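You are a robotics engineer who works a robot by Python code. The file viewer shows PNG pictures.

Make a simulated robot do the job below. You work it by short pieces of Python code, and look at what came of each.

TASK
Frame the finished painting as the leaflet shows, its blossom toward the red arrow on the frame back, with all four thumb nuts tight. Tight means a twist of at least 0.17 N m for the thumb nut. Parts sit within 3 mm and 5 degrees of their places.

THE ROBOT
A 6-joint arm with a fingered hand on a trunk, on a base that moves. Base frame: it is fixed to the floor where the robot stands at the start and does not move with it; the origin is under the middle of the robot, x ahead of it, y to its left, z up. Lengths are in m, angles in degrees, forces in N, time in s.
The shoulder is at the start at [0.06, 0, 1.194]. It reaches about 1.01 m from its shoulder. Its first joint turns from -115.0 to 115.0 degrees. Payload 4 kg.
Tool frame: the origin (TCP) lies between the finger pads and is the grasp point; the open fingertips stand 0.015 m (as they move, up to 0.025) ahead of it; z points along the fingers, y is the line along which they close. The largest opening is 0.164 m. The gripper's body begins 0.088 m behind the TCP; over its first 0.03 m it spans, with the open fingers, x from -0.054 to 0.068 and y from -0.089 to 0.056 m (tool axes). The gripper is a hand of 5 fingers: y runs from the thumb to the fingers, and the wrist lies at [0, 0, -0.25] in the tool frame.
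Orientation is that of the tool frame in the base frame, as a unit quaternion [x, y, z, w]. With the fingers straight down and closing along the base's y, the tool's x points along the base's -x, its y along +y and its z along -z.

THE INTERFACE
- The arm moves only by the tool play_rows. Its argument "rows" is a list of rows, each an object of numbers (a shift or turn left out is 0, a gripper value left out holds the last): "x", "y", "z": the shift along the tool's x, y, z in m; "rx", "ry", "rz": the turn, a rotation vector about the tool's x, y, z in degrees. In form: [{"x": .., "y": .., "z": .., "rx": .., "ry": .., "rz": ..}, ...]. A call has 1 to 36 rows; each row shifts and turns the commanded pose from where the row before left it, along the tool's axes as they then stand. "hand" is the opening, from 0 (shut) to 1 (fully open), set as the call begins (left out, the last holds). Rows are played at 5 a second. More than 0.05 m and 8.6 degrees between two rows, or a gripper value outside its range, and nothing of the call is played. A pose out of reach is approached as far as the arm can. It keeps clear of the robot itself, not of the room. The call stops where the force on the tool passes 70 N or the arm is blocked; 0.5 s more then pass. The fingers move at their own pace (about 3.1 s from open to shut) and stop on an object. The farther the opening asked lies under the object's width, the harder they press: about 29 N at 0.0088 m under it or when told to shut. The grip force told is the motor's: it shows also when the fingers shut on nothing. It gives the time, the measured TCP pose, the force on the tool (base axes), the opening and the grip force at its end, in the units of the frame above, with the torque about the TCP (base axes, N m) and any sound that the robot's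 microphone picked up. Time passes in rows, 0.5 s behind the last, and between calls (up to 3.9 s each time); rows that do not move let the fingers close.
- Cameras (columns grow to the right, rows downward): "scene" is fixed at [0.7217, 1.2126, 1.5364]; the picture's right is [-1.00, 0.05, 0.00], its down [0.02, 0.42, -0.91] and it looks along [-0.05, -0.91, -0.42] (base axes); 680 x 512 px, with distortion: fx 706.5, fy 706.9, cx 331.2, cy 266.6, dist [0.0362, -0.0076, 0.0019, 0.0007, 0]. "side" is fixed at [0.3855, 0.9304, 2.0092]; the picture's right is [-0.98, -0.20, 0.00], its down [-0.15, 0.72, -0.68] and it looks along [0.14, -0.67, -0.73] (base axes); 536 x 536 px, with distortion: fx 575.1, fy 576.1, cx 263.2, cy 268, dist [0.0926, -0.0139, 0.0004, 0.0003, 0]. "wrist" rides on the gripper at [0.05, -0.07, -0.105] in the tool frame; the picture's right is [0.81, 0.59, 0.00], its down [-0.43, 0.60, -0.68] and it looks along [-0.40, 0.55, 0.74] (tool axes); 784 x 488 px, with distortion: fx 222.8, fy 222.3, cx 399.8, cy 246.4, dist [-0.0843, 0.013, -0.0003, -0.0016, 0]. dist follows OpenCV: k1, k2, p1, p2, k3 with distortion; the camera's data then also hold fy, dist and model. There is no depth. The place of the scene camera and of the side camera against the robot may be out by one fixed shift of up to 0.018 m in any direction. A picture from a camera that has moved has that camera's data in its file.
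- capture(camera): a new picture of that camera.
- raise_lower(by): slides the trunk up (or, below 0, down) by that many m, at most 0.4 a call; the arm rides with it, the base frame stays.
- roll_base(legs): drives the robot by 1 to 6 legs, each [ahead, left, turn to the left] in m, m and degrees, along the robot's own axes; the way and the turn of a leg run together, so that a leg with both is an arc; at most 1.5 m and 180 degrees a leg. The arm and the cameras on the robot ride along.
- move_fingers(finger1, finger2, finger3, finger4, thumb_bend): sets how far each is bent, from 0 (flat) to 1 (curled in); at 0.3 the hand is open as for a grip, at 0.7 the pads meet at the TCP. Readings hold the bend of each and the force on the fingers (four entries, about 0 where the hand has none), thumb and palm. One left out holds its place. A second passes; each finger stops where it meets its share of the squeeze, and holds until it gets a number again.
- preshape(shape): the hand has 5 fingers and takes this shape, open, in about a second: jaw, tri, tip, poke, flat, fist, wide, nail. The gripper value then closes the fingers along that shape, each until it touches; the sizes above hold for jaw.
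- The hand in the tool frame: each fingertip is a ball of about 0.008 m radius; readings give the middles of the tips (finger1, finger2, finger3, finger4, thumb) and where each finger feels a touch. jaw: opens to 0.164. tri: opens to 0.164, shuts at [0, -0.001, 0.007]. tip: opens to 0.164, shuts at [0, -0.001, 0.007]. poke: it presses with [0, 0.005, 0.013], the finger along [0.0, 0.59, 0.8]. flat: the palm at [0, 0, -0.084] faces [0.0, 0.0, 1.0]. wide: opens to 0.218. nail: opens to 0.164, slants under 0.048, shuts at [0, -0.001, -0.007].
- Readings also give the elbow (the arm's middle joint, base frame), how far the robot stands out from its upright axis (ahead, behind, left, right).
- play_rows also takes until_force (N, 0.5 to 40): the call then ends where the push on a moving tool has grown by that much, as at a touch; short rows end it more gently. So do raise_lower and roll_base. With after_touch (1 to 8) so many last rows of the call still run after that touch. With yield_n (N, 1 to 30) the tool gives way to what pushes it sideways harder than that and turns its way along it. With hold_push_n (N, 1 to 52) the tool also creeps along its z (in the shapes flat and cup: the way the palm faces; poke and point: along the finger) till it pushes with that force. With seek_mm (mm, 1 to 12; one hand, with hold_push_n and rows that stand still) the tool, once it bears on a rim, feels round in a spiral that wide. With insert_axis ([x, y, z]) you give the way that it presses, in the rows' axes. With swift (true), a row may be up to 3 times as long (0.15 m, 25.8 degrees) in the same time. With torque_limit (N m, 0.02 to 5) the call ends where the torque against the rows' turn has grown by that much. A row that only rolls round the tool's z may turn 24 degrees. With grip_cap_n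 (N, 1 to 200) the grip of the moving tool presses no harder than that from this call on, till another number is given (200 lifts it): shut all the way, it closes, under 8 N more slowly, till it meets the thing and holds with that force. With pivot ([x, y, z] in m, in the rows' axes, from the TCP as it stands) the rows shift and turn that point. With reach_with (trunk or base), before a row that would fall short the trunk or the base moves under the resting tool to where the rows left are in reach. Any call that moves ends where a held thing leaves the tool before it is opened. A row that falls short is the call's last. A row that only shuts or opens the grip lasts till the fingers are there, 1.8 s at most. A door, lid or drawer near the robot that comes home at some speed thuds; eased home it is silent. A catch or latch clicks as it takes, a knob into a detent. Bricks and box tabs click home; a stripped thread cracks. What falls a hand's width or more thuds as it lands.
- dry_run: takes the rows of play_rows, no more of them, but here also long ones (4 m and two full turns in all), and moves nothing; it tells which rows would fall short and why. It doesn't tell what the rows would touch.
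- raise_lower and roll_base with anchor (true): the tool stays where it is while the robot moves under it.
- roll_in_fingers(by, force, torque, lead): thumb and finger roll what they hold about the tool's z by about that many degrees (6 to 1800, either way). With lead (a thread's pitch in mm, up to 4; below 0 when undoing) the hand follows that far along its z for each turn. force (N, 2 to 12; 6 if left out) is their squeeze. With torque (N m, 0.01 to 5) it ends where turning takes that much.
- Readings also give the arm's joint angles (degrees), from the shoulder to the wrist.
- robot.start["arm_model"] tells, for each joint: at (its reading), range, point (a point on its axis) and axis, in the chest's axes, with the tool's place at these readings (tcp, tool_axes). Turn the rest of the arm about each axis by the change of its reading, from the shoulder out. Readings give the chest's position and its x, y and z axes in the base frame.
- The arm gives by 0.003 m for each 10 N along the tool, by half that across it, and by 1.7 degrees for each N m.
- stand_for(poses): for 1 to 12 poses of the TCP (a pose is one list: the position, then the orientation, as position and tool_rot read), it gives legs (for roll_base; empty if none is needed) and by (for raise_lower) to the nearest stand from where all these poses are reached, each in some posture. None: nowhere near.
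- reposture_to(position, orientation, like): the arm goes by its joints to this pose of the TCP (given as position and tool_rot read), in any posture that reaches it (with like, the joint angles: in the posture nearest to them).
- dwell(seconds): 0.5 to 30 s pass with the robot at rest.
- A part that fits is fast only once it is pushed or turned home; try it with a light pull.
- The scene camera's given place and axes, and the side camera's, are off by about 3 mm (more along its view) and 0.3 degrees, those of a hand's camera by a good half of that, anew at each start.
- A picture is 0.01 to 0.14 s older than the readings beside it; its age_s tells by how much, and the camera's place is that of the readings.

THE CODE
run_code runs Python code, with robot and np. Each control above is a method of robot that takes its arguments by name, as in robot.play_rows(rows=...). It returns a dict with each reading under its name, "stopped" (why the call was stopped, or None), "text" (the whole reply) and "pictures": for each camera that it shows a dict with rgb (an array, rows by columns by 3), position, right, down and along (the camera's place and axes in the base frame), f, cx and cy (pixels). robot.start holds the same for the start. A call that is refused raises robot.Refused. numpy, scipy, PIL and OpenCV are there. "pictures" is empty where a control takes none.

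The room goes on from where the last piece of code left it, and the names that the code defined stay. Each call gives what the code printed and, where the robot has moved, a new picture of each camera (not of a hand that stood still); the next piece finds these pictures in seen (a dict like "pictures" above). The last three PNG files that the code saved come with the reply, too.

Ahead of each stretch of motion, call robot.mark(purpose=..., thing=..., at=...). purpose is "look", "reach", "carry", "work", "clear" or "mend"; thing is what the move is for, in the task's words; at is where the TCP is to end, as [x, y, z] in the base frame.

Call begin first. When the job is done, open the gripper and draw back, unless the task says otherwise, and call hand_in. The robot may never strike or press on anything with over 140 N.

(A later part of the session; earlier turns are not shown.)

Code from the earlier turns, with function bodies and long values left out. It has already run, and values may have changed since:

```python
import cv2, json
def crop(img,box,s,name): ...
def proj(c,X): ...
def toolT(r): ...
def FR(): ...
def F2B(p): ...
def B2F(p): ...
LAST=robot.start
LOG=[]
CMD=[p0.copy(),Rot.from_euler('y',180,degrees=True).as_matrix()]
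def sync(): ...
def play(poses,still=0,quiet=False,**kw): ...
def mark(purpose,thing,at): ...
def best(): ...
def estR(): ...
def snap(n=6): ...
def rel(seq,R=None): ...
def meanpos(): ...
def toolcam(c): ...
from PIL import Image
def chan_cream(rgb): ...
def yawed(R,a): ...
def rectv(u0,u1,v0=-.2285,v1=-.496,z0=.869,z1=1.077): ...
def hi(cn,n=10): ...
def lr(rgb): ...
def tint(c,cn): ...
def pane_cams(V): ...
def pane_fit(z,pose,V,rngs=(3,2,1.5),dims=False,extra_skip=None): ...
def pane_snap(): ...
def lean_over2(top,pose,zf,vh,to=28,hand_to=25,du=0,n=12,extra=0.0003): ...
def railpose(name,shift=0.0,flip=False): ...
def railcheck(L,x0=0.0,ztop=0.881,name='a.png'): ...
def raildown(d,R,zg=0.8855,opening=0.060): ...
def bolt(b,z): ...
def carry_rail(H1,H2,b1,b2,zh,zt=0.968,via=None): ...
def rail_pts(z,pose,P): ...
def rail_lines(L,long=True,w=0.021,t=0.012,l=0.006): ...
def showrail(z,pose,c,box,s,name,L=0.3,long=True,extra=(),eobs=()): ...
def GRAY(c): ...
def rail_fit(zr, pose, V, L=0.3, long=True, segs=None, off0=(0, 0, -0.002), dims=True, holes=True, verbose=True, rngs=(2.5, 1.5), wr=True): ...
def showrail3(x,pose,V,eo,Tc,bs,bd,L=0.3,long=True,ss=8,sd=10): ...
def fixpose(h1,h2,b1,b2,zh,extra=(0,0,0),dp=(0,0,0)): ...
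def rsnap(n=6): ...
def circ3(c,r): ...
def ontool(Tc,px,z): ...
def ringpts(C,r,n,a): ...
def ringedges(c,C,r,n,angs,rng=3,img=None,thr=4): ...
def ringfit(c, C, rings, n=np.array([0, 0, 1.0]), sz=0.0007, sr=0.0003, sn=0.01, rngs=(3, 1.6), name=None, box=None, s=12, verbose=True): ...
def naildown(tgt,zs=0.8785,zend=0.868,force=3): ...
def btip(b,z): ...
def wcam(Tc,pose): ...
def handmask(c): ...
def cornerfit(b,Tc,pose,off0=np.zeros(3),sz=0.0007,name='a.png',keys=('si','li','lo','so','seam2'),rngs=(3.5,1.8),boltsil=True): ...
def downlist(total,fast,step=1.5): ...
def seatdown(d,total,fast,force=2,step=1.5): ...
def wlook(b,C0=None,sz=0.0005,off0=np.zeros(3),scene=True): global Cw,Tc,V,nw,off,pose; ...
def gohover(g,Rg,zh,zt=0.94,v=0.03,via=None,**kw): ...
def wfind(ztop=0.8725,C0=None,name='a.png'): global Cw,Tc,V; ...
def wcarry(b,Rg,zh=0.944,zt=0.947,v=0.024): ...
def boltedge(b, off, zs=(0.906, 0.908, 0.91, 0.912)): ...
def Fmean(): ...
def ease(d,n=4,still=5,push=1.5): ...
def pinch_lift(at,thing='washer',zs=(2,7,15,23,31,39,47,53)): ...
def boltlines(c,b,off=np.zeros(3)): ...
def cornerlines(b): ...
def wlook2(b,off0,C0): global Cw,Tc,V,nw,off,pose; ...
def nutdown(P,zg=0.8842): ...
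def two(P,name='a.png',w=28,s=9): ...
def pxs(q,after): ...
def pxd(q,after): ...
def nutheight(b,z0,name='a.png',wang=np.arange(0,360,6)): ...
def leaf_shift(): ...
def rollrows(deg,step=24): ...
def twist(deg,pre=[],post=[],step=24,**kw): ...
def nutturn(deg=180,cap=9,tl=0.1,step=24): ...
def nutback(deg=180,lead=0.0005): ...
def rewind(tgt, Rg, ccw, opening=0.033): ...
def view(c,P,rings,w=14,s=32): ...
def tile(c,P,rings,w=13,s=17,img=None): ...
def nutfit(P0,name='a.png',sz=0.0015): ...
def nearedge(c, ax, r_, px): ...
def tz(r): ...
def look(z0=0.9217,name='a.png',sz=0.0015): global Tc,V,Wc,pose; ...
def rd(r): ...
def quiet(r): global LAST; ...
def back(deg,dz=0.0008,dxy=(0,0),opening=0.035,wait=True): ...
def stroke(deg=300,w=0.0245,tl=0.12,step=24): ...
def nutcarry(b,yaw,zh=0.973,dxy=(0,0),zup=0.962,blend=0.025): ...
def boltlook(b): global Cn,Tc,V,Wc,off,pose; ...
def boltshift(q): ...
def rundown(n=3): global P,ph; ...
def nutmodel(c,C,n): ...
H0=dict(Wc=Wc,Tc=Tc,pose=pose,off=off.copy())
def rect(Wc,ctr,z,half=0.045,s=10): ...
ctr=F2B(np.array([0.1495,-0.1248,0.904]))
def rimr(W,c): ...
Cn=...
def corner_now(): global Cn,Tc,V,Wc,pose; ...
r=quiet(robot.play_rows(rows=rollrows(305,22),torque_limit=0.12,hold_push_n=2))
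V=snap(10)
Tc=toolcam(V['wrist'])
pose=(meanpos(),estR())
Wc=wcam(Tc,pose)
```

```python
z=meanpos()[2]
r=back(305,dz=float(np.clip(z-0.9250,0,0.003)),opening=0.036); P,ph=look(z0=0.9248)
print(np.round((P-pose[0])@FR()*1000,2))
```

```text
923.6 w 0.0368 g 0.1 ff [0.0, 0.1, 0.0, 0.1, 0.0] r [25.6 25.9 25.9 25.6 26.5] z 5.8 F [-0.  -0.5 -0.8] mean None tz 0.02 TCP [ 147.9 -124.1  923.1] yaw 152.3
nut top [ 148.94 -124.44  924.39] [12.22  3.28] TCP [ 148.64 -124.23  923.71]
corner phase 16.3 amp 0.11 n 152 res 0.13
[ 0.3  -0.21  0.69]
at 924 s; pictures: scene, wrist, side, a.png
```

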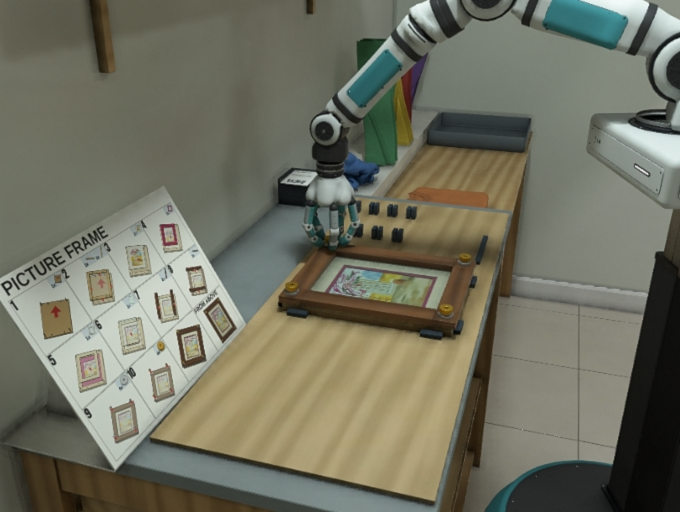

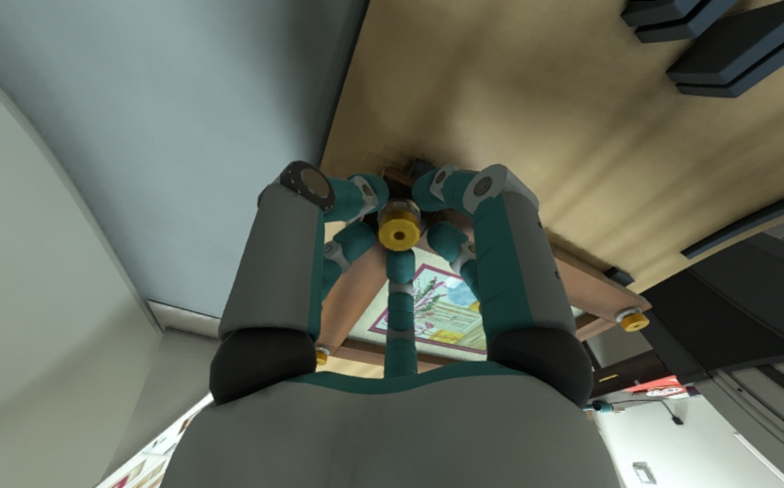

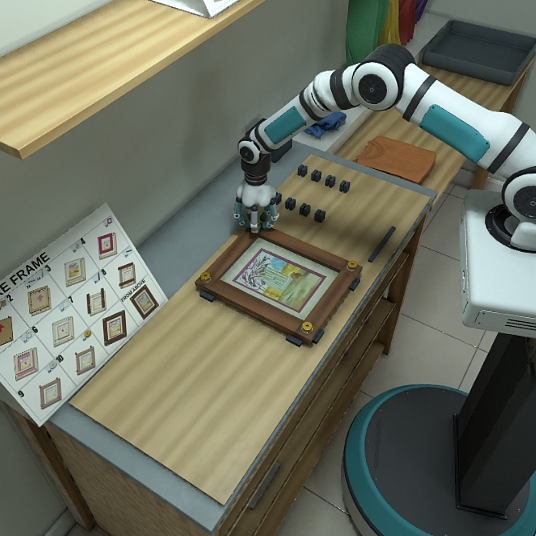

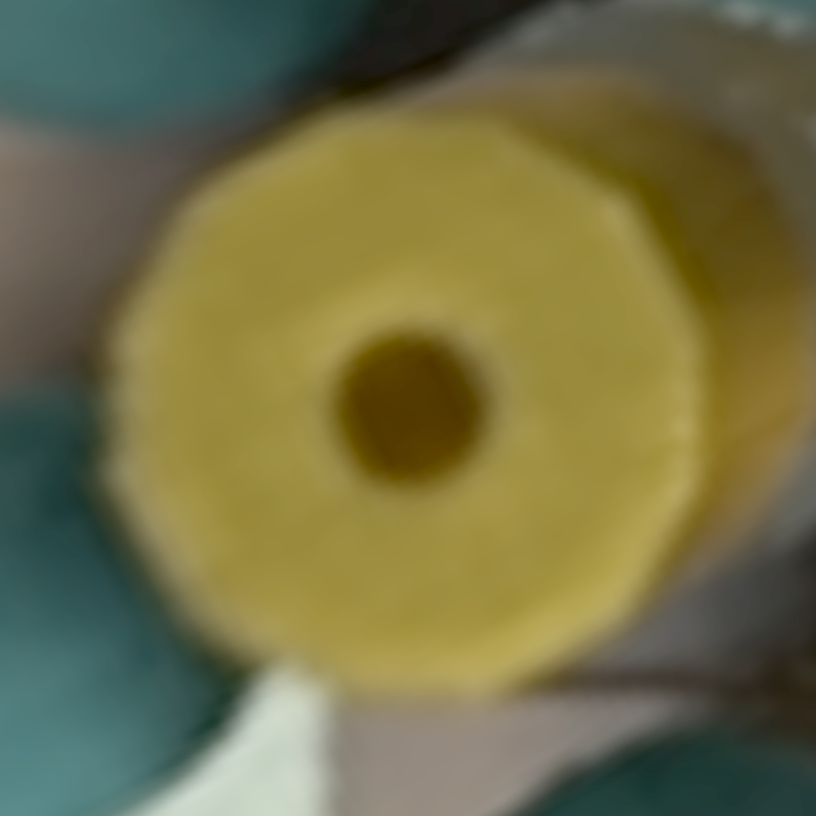

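```python
for i in range(3):
    e=(P-pose[0])@FR(); assert np.abs(e[:2]).max()<0.004 and P[2]<0.927
    r=stroke(305)
    if r['stopped']: break
    z=meanpos()[2]
    r=back(305,dz=float(np.clip(z-max(P[2]-0.0010,0.9222),-0.001,0.0008))); P,ph=look(z0=P[2]-0.0008)
```

```text
927.6 w 0.0243 g 0.0 ff [0.0, 0.0, 0.2, 0.5, 0.0] r [19.8 20.8 20.4 21.2 19.7] z 7.2 F [-0.1  1.1 -0.4] mean None tz 0.01 TCP [ 148.4 -124.9  924.8] yaw -153.1
931.7 w 0.0346 g 0.1 ff [0.1, 0.1, 0.0, 0.0, 0.1] r [25.2 25.5 26.4 25.4 25. ] z 7.2 F [-0.1  0.8  0.5] mean None tz 0.01 TCP [ 149.  -124.5  924. ] yaw 152.5
nut top [ 149.22 -124.54  924.87] [12.26  3.32] TCP [ 149.45 -124.86  923.9 ]
corner phase 24.7 amp 0.14 n 151 res 0.16
935.4 w 0.0284 g 13.1 ff [8.3, 8.3, 8.6, 10.4, 7.6] r [15.  16.7 18.1 18.9 17.3] z 4.1 F [ 3.3  1.6 -0.4] mean None tz 0.02 TCP [ 148.7 -124.8  921.9] yaw -153.1
939.7 w 0.0353 g 0.1 ff [0.1, 0.0, 0.0, 0.0, 0.0] r [25.3 24.5 25.2 24.  26.1] z 6.3 F [ 0.5  0.5 -0.8] mean None tz 0.01 TCP [ 148.9 -123.5  924.2] yaw 152.2
nut top [ 148.87 -124.41  923.91] [12.23  3.24] TCP [ 148.96 -123.91  924.51]
corner phase 26.8 amp 0.13 n 154 res 0.16
943.7 w 0.0246 g 0.1 ff [0.1, 0.0, 0.0, 0.7, 0.1] r [19.3 21.4 20.5 20.4 20.2] z 7.0 F [-1.3  1.3 -0.9] mean None tz 0.03 TCP [ 148.9 -123.7  924.4] yaw -153.2
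947.7 w 0.0346 g 0.0 ff [0.0, 0.0, 0.1, 0.0, 0.0] r [25.6 25.9 26.3 26.2 25.4] z 6.9 F [ 0.4 -0.2  1. ] mean None tz -0.02 TCP [ 147.8 -123.2  923.4] yaw 152.0
nut top [ 148.66 -124.22  923.72] [12.26  3.22] TCP [ 148.69 -123.36  923.85]
corner phase 20.9 amp 0.11 n 162 res 0.16
at 948 s; pictures: scene, wrist, side, a.png
```

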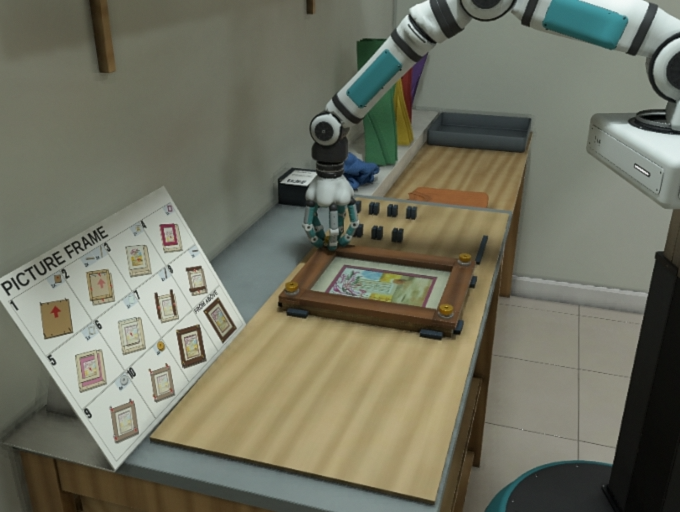

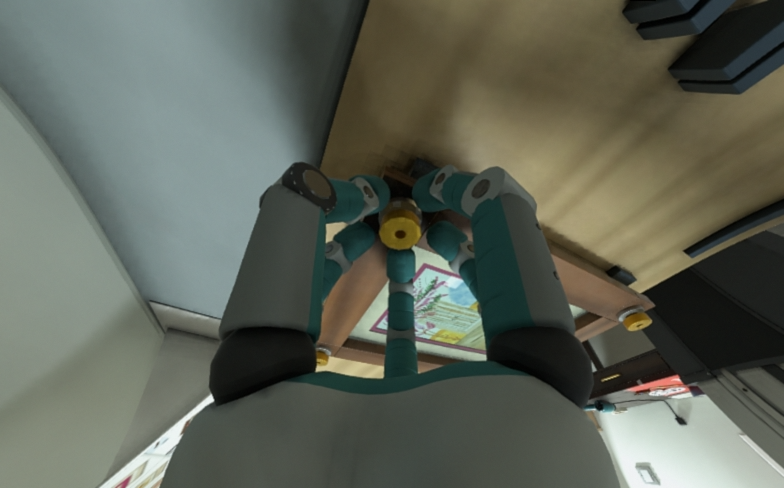

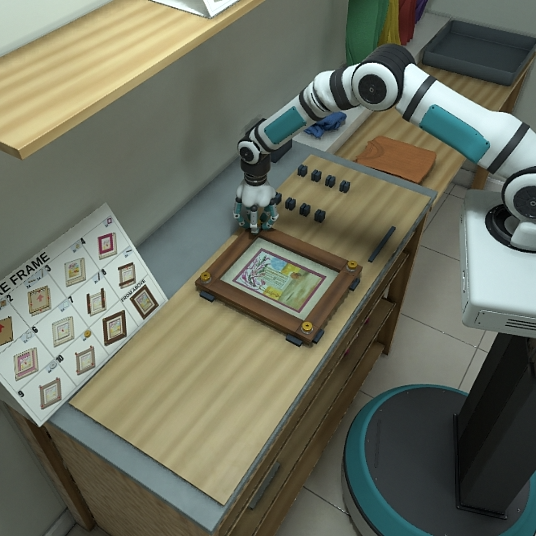

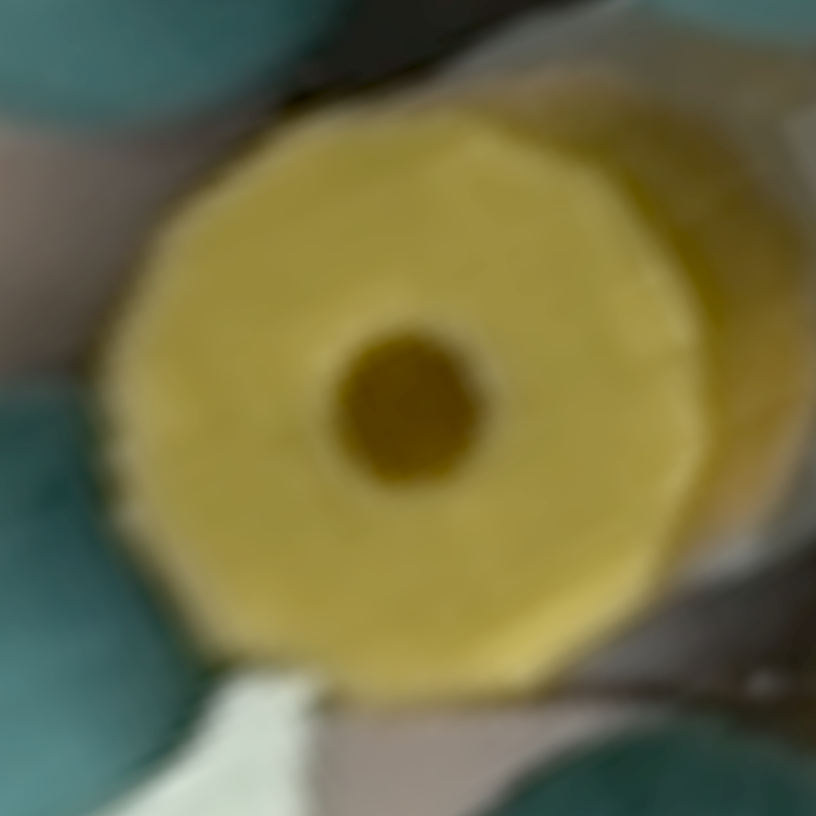

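```python
for i in range(2):
    e=(P-pose[0])@FR(); assert np.abs(e[:2]).max()<0.003 and P[2]<0.927
    r=quiet(robot.play_rows(rows=[{}]+rollrows(305,20 if i==0 else 16),hand=0.0224/0.164,torque_limit=0.10)); sync()
    if r['stopped']: break
    z=meanpos()[2]
    r=back(305,dz=float(np.clip(z-0.9226,-0.0008,0.0008))); P,ph=look(z0=P[2]-0.0008)
print(LAST['joint angles'])
```

```text
952.2 w 0.0251 g 9.1 ff [5.3, 4.7, 4.5, 6.4, 4.5] r [17.  16.9 17.4 19.3 18.6] z 5.6 F [1.8 2.3 0.4] mean None tz 0.02 TCP [ 149.2 -124.9  923.2] yaw -153.2
956.7 w 0.0346 g 0.1 ff [0.1, 0.0, 0.0, 0.0, 0.1] r [26.4 24.9 24.3 25.1 26.1] z 6.8 F [-0.3 -0.  -1.3] mean None tz -0.02 TCP [ 147.5 -124.9  922.2] yaw 152.1
nut top [ 148.22 -125.22  923.06] [12.24  3.29] TCP [ 147.46 -124.99  922.51]
corner phase 19.0 amp 0.12 n 163 res 0.17
962.8 w 0.0246 g 8.3 ff [5.5, 5.7, 5.9, 6.1, 5.7] r [17.  16.6 17.6 18.6 17.8] z 5.5 F [ 1.  -0.5 -3.5] mean None tz 0.00 TCP [ 149.5 -125.4  923.9] yaw -153.0
967.7 w 0.0342 g 0.0 ff [0.1, 0.0, 0.0, 0.1, 0.1] r [23.6 25.6 24.7 24.9 25.8] z 6.6 F [-0.3 -0.7 -0.6] mean None tz 0.00 TCP [ 149.5 -124.8  924.2] yaw 151.9
nut top [ 149.19 -124.84  923.14] [12.26  3.24] TCP [ 149.39 -124.71  924.03]
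corner phase 16.3 amp 0.12 n 157 res 0.15
[21.8, 65.2, 0.0, 72.2, -0.2, 42.3, -153.2]
at 968 s; pictures: scene, wrist, side, a.png
```

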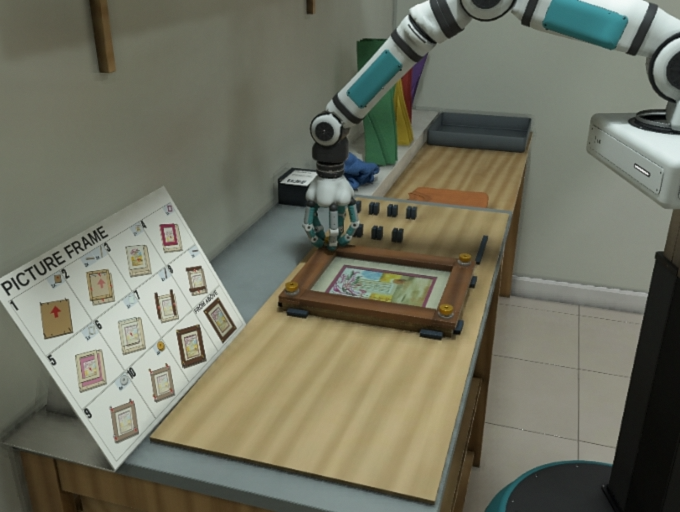

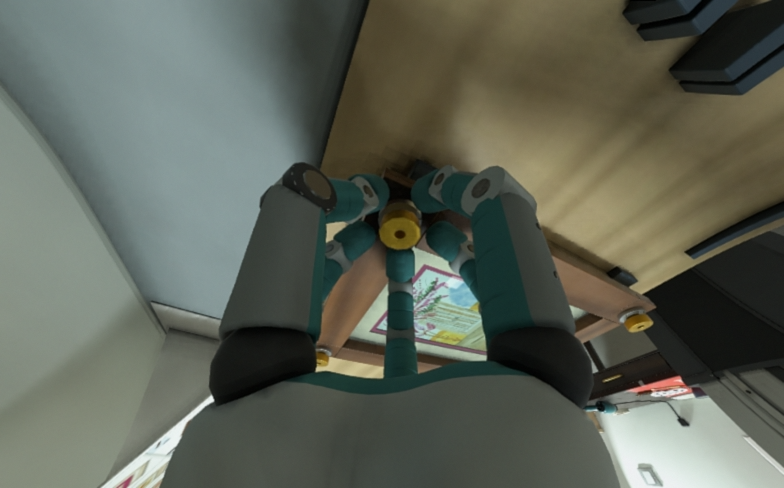

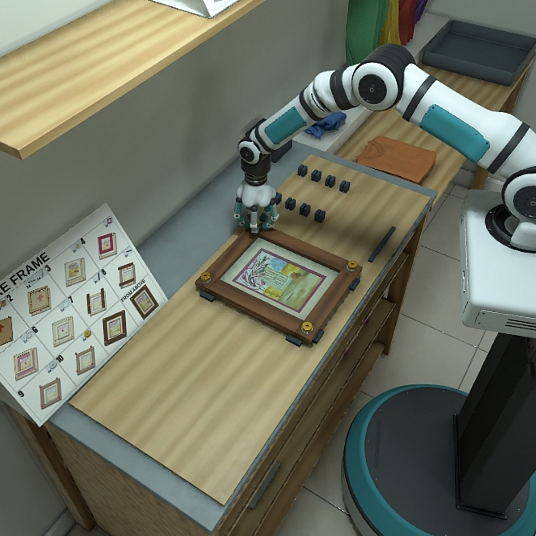

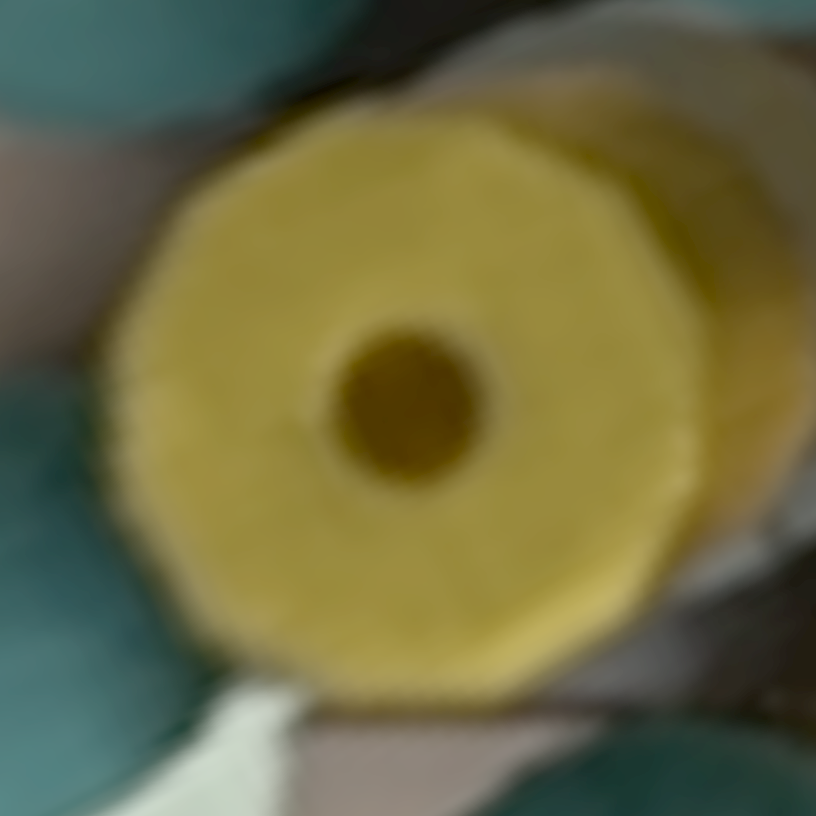

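```python
q0=LAST['joint angles'][6]
r=quiet(robot.play_rows(rows=[{'z':0.0004}]+rollrows(310,12),hand=0.0222/0.164,torque_limit=0.10)); sync()
print('turned',r['joint angles'][6]-q0)
```

```text
974.1 w 0.0243 g 5.4 ff [2.8, 4.9, 4.1, 3.1, 3.4] r [16.8 17.9 18.6 17.6 18.9] z 5.6 F [-0.1  2.1 -1.1] mean None tz 0.08 TCP [ 148.3 -122.8  922. ] yaw -4.3
   STOP stopped in row 16: the torque grew by the amount asked; the commanded pose is now the measured one
turned 156.39999999999998
at 974 s; pictures: scene, wrist, side
```

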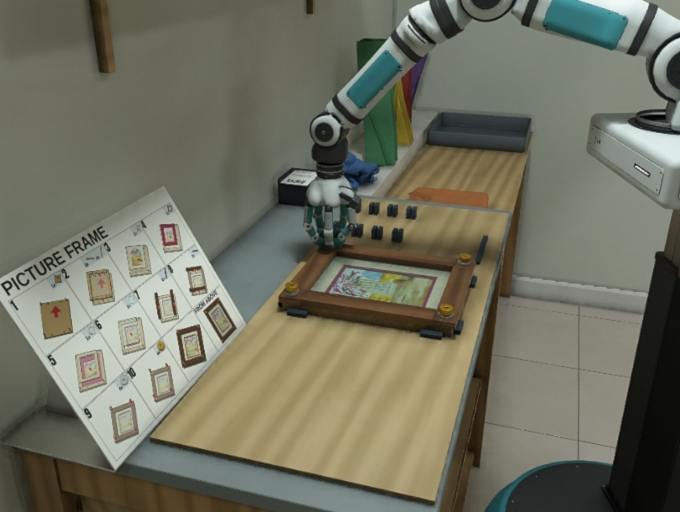

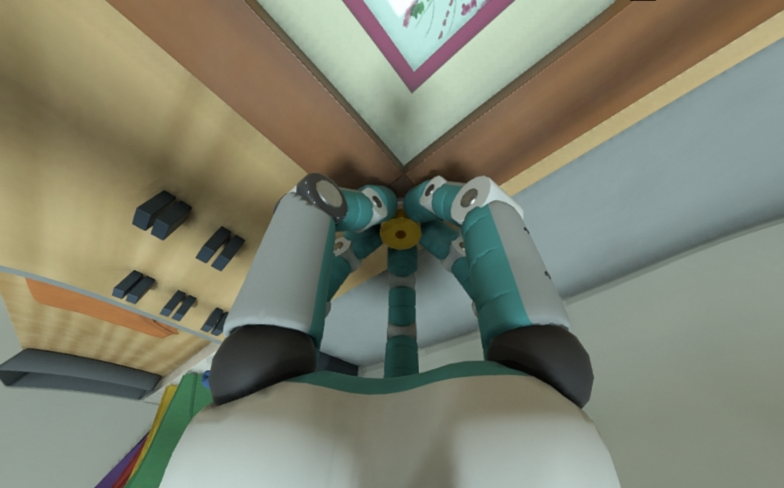

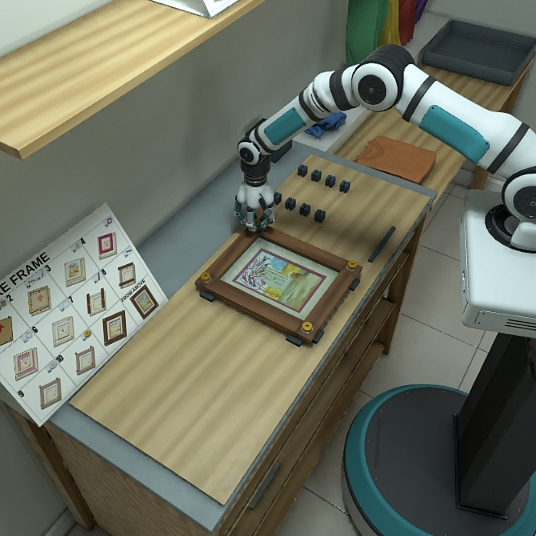

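```python
r=quiet(robot.play_rows(rows=[{'z':-0.0003},{},{}],hand=0.0205/0.164)); sync()
t0=tz(r); q0=r['joint angles'][6]
r=quiet(robot.play_rows(rows=rollrows(75,3),torque_limit=float(np.clip(0.23-max(t0,0),0.1,0.23)))); sync()
print('turned',r['joint angles'][6]-q0, r['touch'] if 'touch' in r else '')
```

```text
975.2 w 0.0236 g 10.3 ff [8.8, 10.0, 8.7, 8.4, 8.6] r [16.7 17.9 18.6 18.3 16.6] z 5.3 F [-1.7  3.7 -0.6] mean [-1.4  3.  -0.4] tz 0.09 TCP [ 148.3 -122.7  921.9] yaw -4.3
981.3 w 0.0234 g 9.3 ff [9.6, 7.4, 10.2, 9.1, 10.4] r [16.8 16.1 17.  17.9 18. ] z 5.3 F [ 3.8  1.2 -0.7] mean None tz 0.18 TCP [ 149.3 -124.   922.9] yaw -79.2
turned 74.7 [[0.0117, -0.0032, 0.0057], [0.0072, 0.0082, 0.0053], [-0.0081, 0.0094, 0.0062], [-0.0119, -0.0025, 0.0049], [-0.0012, -0.0127, 0.006]]
at 981 s; pictures: scene, wrist, side
```

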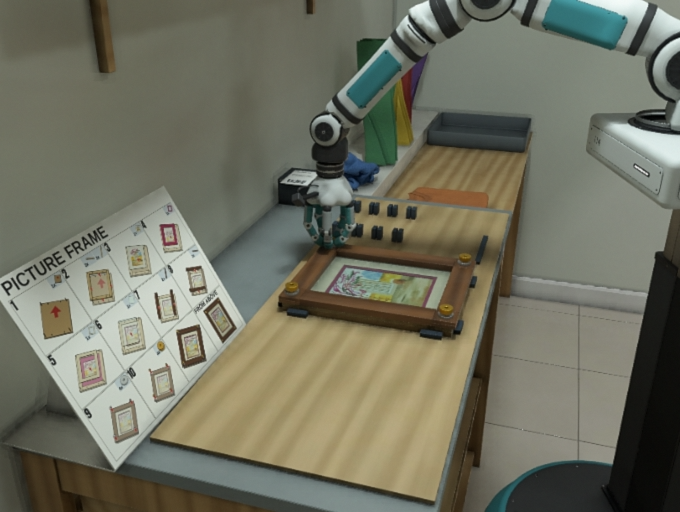

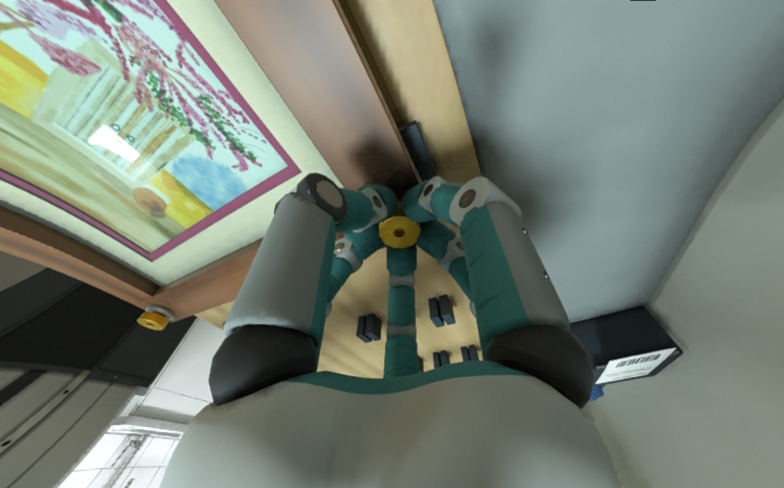

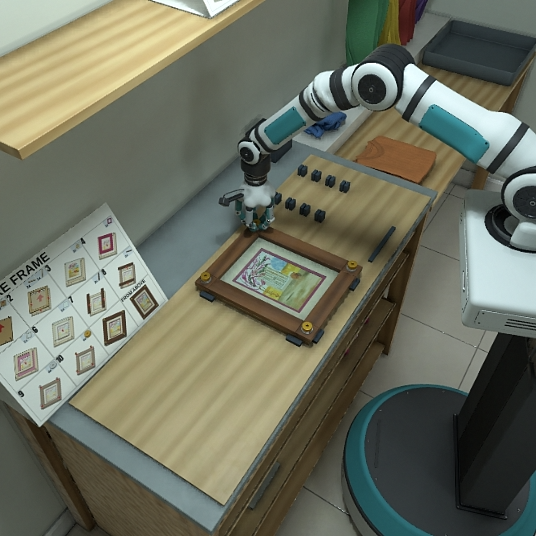

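```python
q0=LAST['joint angles'][6]
r=quiet(robot.play_rows(rows=rollrows(60,2.5),torque_limit=0.08)); sync()
print('turned',r['joint angles'][6]-q0, r['joint angles'][6])
for L in LOG:
    if 'fingertips' in L and L['clock']>670 and abs(L['position'][2]-0.922)<0.004 and (np.array(L['ft_torque'])@FR())[2]>0.06:
        print(L['clock'],'q7',L['joint angles'][6],'tz %.2f'%(np.array(L['ft_torque'])@FR())[2],L['finger forces'][:5],(L['stopped'] or '')[:17])
```

```text
986.8 w 0.0228 g 9.2 ff [10.5, 8.3, 7.4, 7.3, 7.7] r [17.3 17.8 17.  17.1 16.5] z 5.8 F [0.7 2.4 0. ] mean None tz 0.18 TCP [ 148.6 -123.4  923.1] yaw -139.4
turned 60.400000000000006 138.3
679.8 q7 -20.0 tz 0.12 [2.6, 2.4, 4.6, 6.3, 4.5] 
690.7 q7 -3.1 tz 0.25 [5.1, 8.7, 8.3, 6.3, 9.0] stopped in row 7:
691.2 q7 -3.1 tz 0.26 [5.0, 9.5, 8.6, 6.9, 9.1] 
754.3 q7 152.5 tz 0.10 [0.7, 2.6, 1.5, 2.0, 2.0] 
754.8 q7 152.4 tz 0.10 [1.7, 4.4, 3.4, 3.3, 3.6] 
766.1 q7 116.9 tz 0.11 [1.9, 6.1, 7.6, 7.7, 5.3] 
766.6 q7 116.7 tz 0.15 [1.5, 5.9, 7.5, 7.3, 5.4] 
767.5 q7 116.7 tz 0.13 [12.1, 17.2, 21.6, 22.2, 15.3] 
770.7 q7 145.7 tz 0.20 [14.2, 9.7, 10.9, 11.6, 11.7] stopped in row 12
771.2 q7 145.6 tz 0.22 [15.5, 11.0, 12.5, 13.4, 12.8] 
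773.2 q7 151.6 tz 0.28 [15.9, 11.8, 14.6, 13.8, 14.7] stopped in row 5:
773.7 q7 151.5 tz 0.28 [16.8, 12.0, 14.7, 14.4, 14.7] 
843.6 q7 155.0 tz 0.18 [11.6, 9.2, 13.6, 12.5, 9.0] stopped in row 28
844.1 q7 155.0 tz 0.13 [10.2, 9.0, 12.9, 12.2, 9.8] 
846.8 q7 74.4 tz 0.07 [0.0, 0.1, 0.0, 0.1, 0.0] 
851.0 q7 92.7 tz 0.17 [9.4, 9.3, 8.0, 12.1, 11.8] stopped in row 8:
851.5 q7 92.6 tz 0.17 [10.5, 10.0, 8.3, 12.9, 13.2] 
855.4 q7 111.5 tz 0.27 [12.0, 10.8, 8.7, 14.7, 14.6] stopped in row 9:
855.9 q7 111.5 tz 0.29 [12.3, 10.8, 8.8, 15.5, 15.2] 
974.1 q7 3.2 tz 0.08 [2.8, 4.9, 4.1, 3.1, 3.4] stopped in row 16
975.2 q7 3.2 tz 0.09 [8.8, 10.0, 8.7, 8.4, 8.6] 
981.3 q7 77.9 tz 0.18 [9.6, 7.4, 10.2, 9.1, 10.4] 
986.8 q7 138.3 tz 0.18 [10.5, 8.3, 7.4, 7.3, 7.7]
at 987 s; pictures: scene, wrist, side
```

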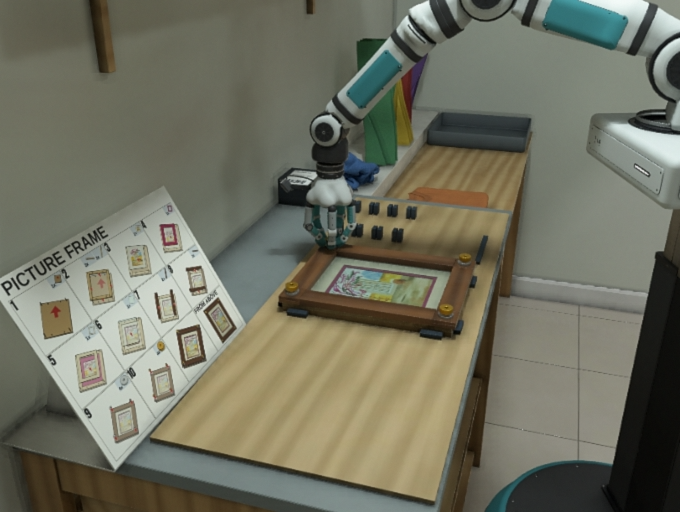

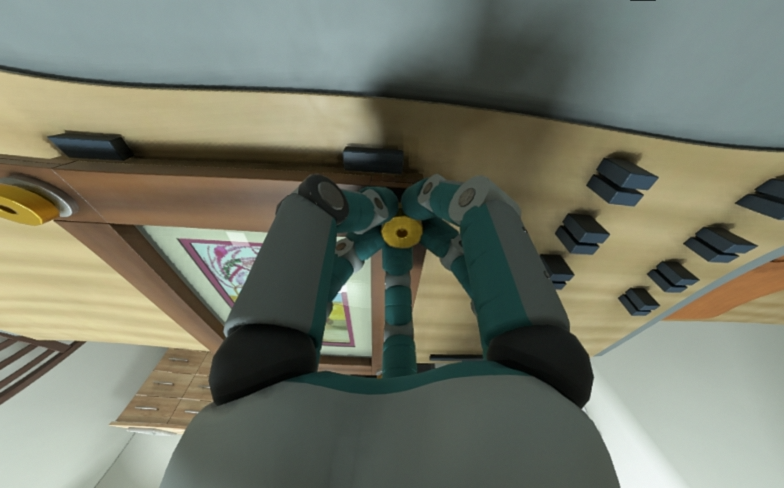

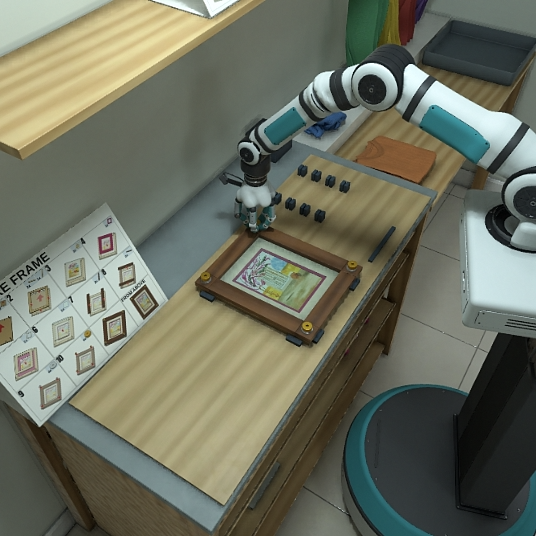

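```python
r=back(70,dz=0.0002); P,ph=look(z0=0.9217)
e=(P-pose[0])@FR(); print(np.round(e*1000,2))
```

```text
989.3 w 0.0346 g 0.1 ff [0.0, 0.1, 0.0, 0.0, 0.0] r [25.1 25.1 26.6 24.7 26. ] z 6.4 F [-0.3  0.5 -0.5] mean None tz 0.02 TCP [ 148.8 -122.5  921.8] yaw -69.3
nut top [ 149.56 -122.05  921.05] [12.23  3.21] TCP [ 148.82 -123.26  921.86]
corner phase 24.0 amp 0.10 n 116 res 0.14
[ 0.74  1.21 -0.81]
at 989 s; pictures: scene, wrist, side, a.png
```

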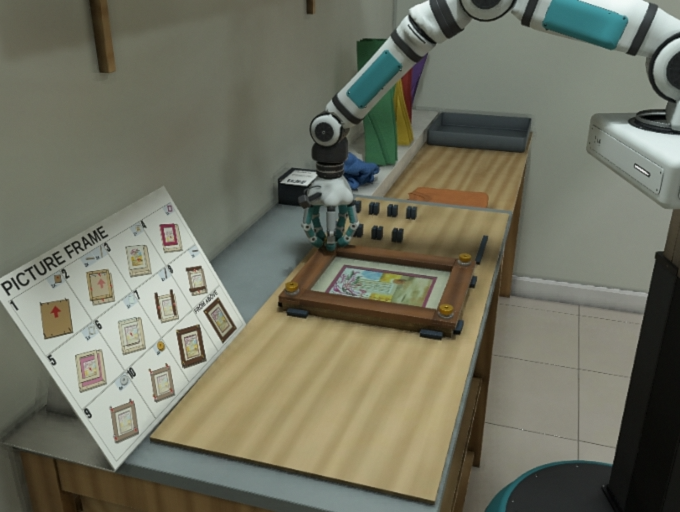

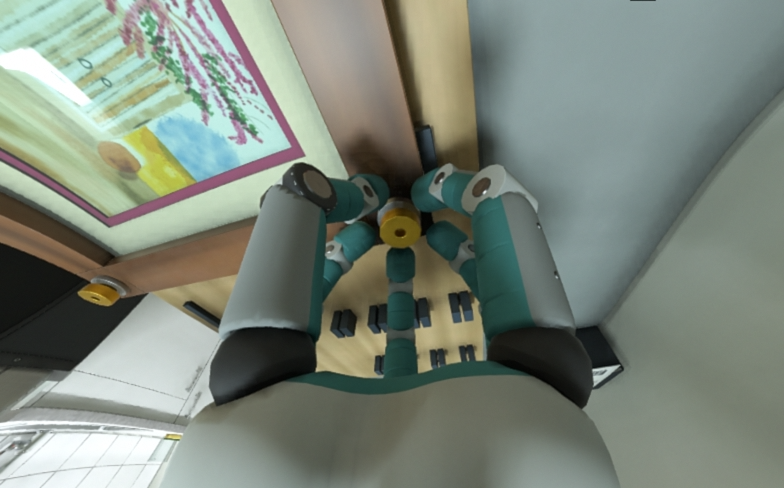

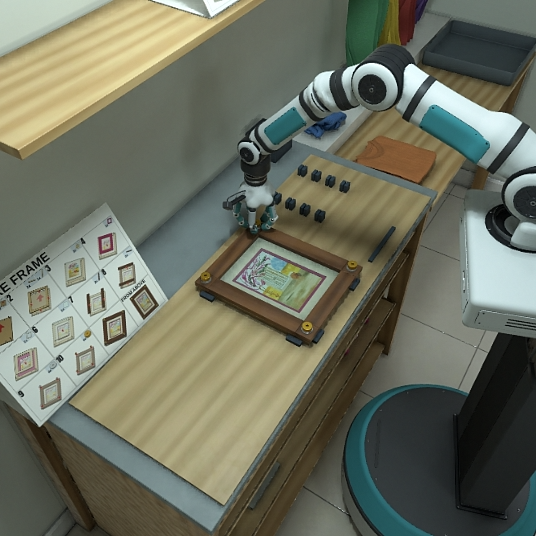

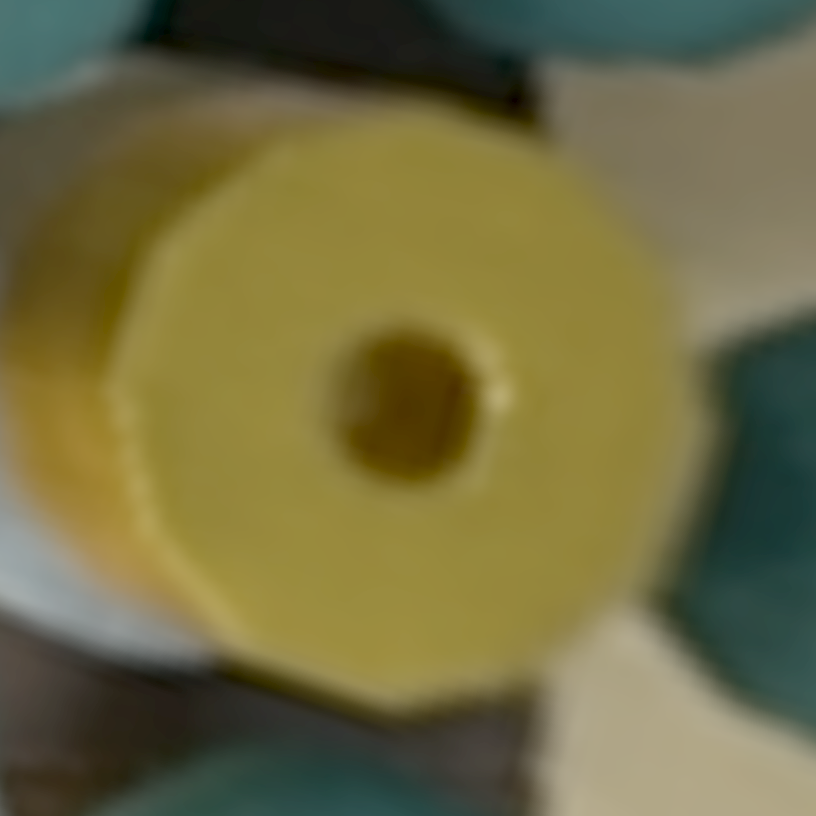

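```python
d=toolT(LAST)[1].T@(FR()@np.array([0.0003,0.0005,0]))
r=quiet(robot.play_rows(rows=[{'x':float(d[0]),'y':float(d[1]),'z':0.0},{}],hand=0.0195/0.164)); sync()
t0=tz(r); q0=r['joint angles'][6]
r=quiet(robot.play_rows(rows=rollrows(50,2.5),torque_limit=float(np.clip(0.25-t0,0.18,0.26)))); sync()
print('turned',r['joint angles'][6]-q0, r['touch'] if 'touch' in r else '')
```

```text
991.1 w 0.023 g 11.9 ff [8.0, 9.0, 8.3, 7.5, 9.2] r [16.1 18.6 17.6 17.3 17.5] z 5.6 F [ 0.6  0.8 -1.5] mean None tz 0.01 TCP [ 148.7 -122.6  921.4] yaw -69.6
996.8 w 0.0229 g 11.3 ff [7.2, 6.3, 9.8, 8.9, 11.8] r [17.5 18.3 17.8 17.3 18.4] z 5.5 F [ 2.1  1.  -2. ] mean None tz 0.16 TCP [ 149.  -124.2  922.2] yaw -119.5
turned 49.60000000000001 [[0.0112, -0.003, 0.0048], [0.0072, 0.0087, 0.0056], [-0.0088, 0.0091, 0.0066], [-0.0124, -0.0041, 0.0052], [-0.0019, -0.0131, 0.0059]]
at 997 s; pictures: scene, wrist, side
```

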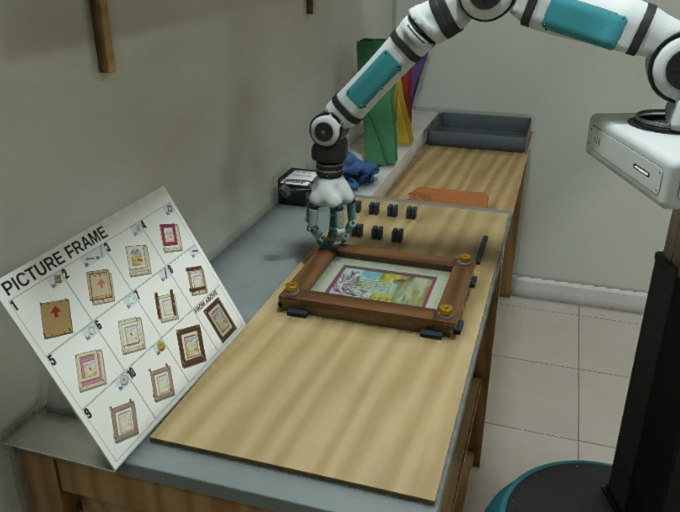

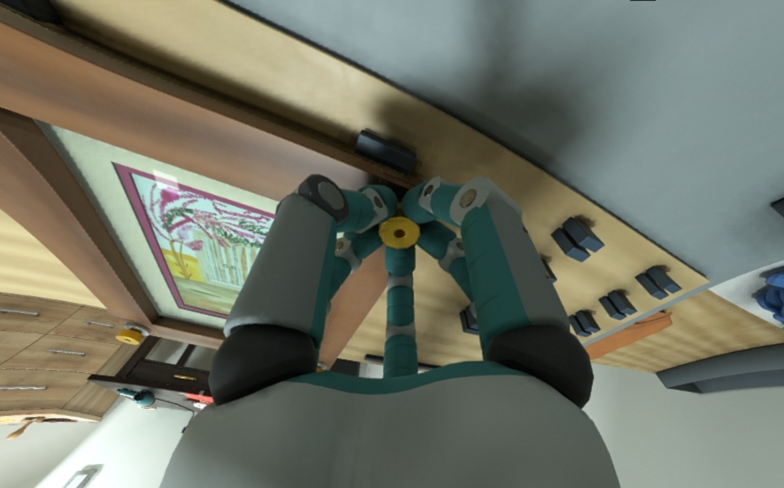

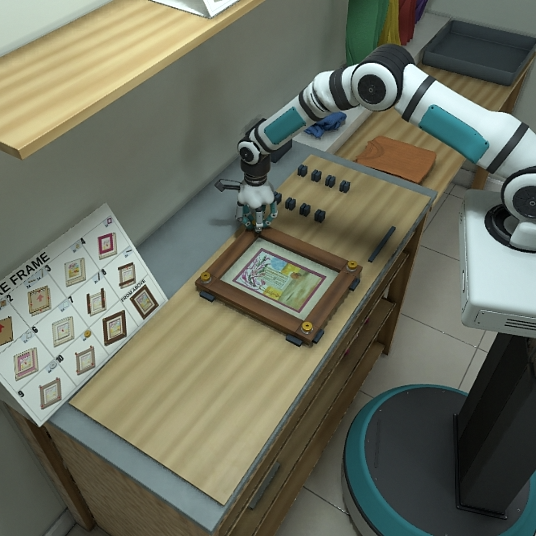

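```python
r=quiet(robot.play_rows(rows=[{},{}],hand=0.0163/0.164)); sync()
t0=tz(r); q0=r['joint angles'][6]; print(q0, r['touch'])
if sum(r['finger forces'][:5])>52:
    r=quiet(robot.play_rows(rows=rollrows(min(40,163-q0),2.5),torque_limit=float(np.clip(0.255-t0,0.05,0.2)))); sync()
    print('turned',r['joint angles'][6]-q0, r['touch'] if 'touch' in r else '')
```

```text
997.5 w 0.0236 g 24.0 ff [17.2, 16.0, 20.5, 19.7, 23.3] r [16.1 15.7 16.9 17.5 16.3] z 5.0 F [ 3.5  1.7 -4.3] mean [ 4.1  0.9 -3.9] tz 0.13 TCP [ 149.4 -124.4  921.7] yaw -119.5
118.2 [[0.0094, -0.0032, 0.0038], [0.0071, 0.0095, 0.0042], [-0.009, 0.0091, 0.0051], [-0.0119, -0.0036, 0.0052], [-0.0022, -0.0128, 0.0056]]
999.0 w 0.0236 g 24.0 ff [18.5, 17.9, 23.6, 22.2, 22.9] r [15.9 16.  16.4 17.3 16.6] z 4.6 F [ 0.3 -0.7 -0.5] mean None tz 0.19 TCP [ 148.5 -123.7  922.1] yaw -125.8
   STOP stopped in row 4: the torque grew by the amount asked; the commanded pose is now the measured one
turned 6.599999999999994 [[0.0097, -0.004, 0.0049], [0.008, 0.0082, 0.0044], [-0.0077, 0.0101, 0.0064], [-0.0125, -0.0034, 0.0055], [-0.0014, -0.0123, 0.0055]]
at 999 s; pictures: scene, wrist, side
```

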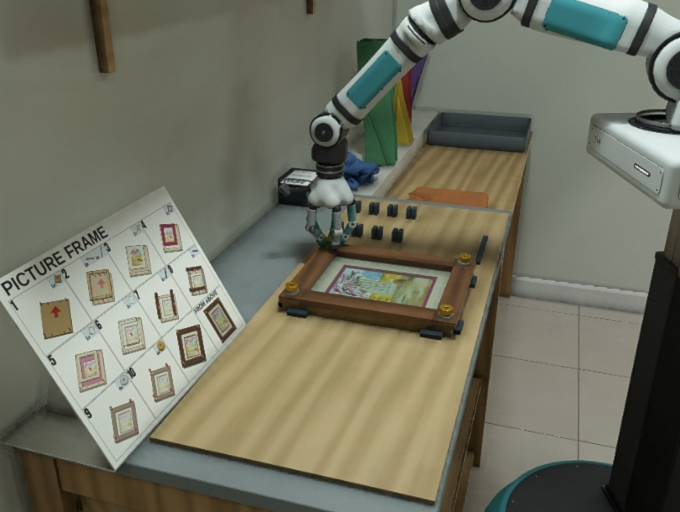

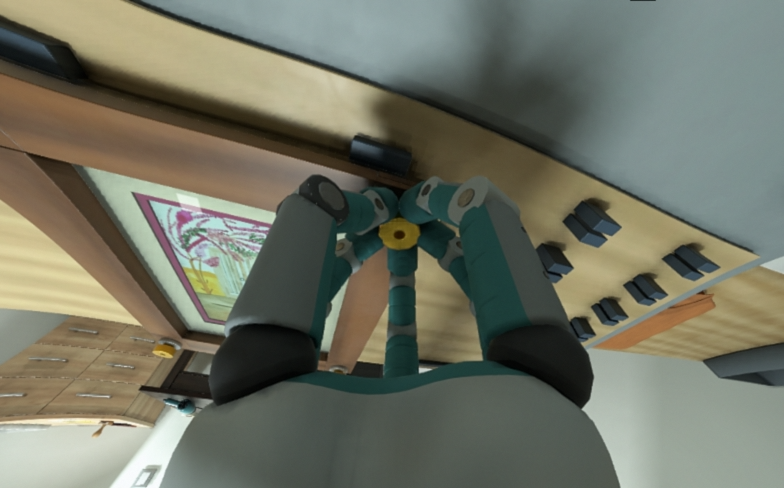

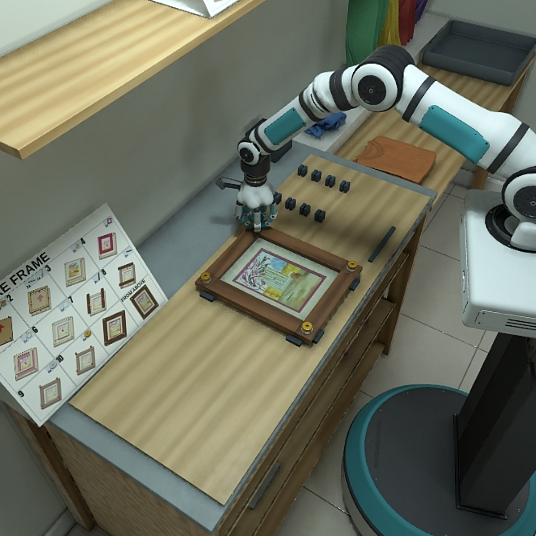

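```python
q0=LAST['joint angles'][6]
r=quiet(robot.play_rows(rows=rollrows(min(30,163-q0),2.0),torque_limit=0.08)); sync()
print('turned',r['joint angles'][6]-q0)
r=quiet(robot.dwell(seconds=0.5))
print(r['text'])
```

```text
1000.0 w 0.0236 g 24.1 ff [19.1, 17.7, 24.6, 22.9, 23.2] r [15.9 16.  16.4 17.3 16.6] z 4.6 F [-0.7 -0.9  0.1] mean None tz 0.28 TCP [ 148.6 -123.7  922. ] yaw -126.0
   STOP stopped in row 2: the torque grew by the amount asked; the commanded pose is now the measured one
turned 0.10000000000000853
1000.5 w 0.0236 g 23.4 ff [19.2, 16.7, 25.0, 22.9, 23.3] r [15.9 16.  16.4 17.3 16.6] z 4.6 F [-0.2 -0.6 -0.2] mean [-0.2 -0.8  0.6] tz 0.35 TCP [ 148.6 -123.7  922. ] yaw -126.0
clock: 1000.5
position: [0.6454, -0.2534, 0.922]
tool_rot: [0.88, -0.475, -0.002, 0.003]
ft_force: [-0.4, -0.5, -0.2]
mean force: [-0.51, -0.64, 0.62]
ft_torque: [0.02, 0.0, 0.35]
width: 0.0236
gripper_force: 23.4
shape: jaw
bend: [0.67, 0.67, 0.66, 0.67, 0.65]
finger forces: [19.2, 16.7, 25.0, 22.9, 23.3, 0.0]
fingertips: [[0.0147, -0.0061, 0.0037], [0.01, 0.0125, 0.0039], [-0.0087, 0.0139, 0.0054], [-0.0166, -0.005, 0.0048], [-0.0004, -0.0166, 0.0053]]
touch: [[0.0102, -0.0041, 0.0044], [0.0073, 0.0087, 0.0045], [-0.0081, 0.0094, 0.005], [-0.0122, -0.0044, 0.0057], [-0.0011, -0.0121, 0.0053]]
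joint angles: [21.7, 65.7, 0.0, 71.6, -0.4, 42.8, 124.9]
elbow: [0.3634, -0.1359, 1.4421]
trunk travel left (down, up): [-0.862, 0.128]
robot x, y, heading: [-0.0097, -0.0088, -0.7]
stands out: [0.774, 0.308, 0.308, 0.308]
chest position: [-0.0059, -0.0111, 1.3338]
chest axes: [[1.0, -0.0067, -0.0021], [0.0067, 1.0, 0.0002], [0.0021, -0.0002, 1.0]]
at 1001 s; pictures: scene, wrist, side
```

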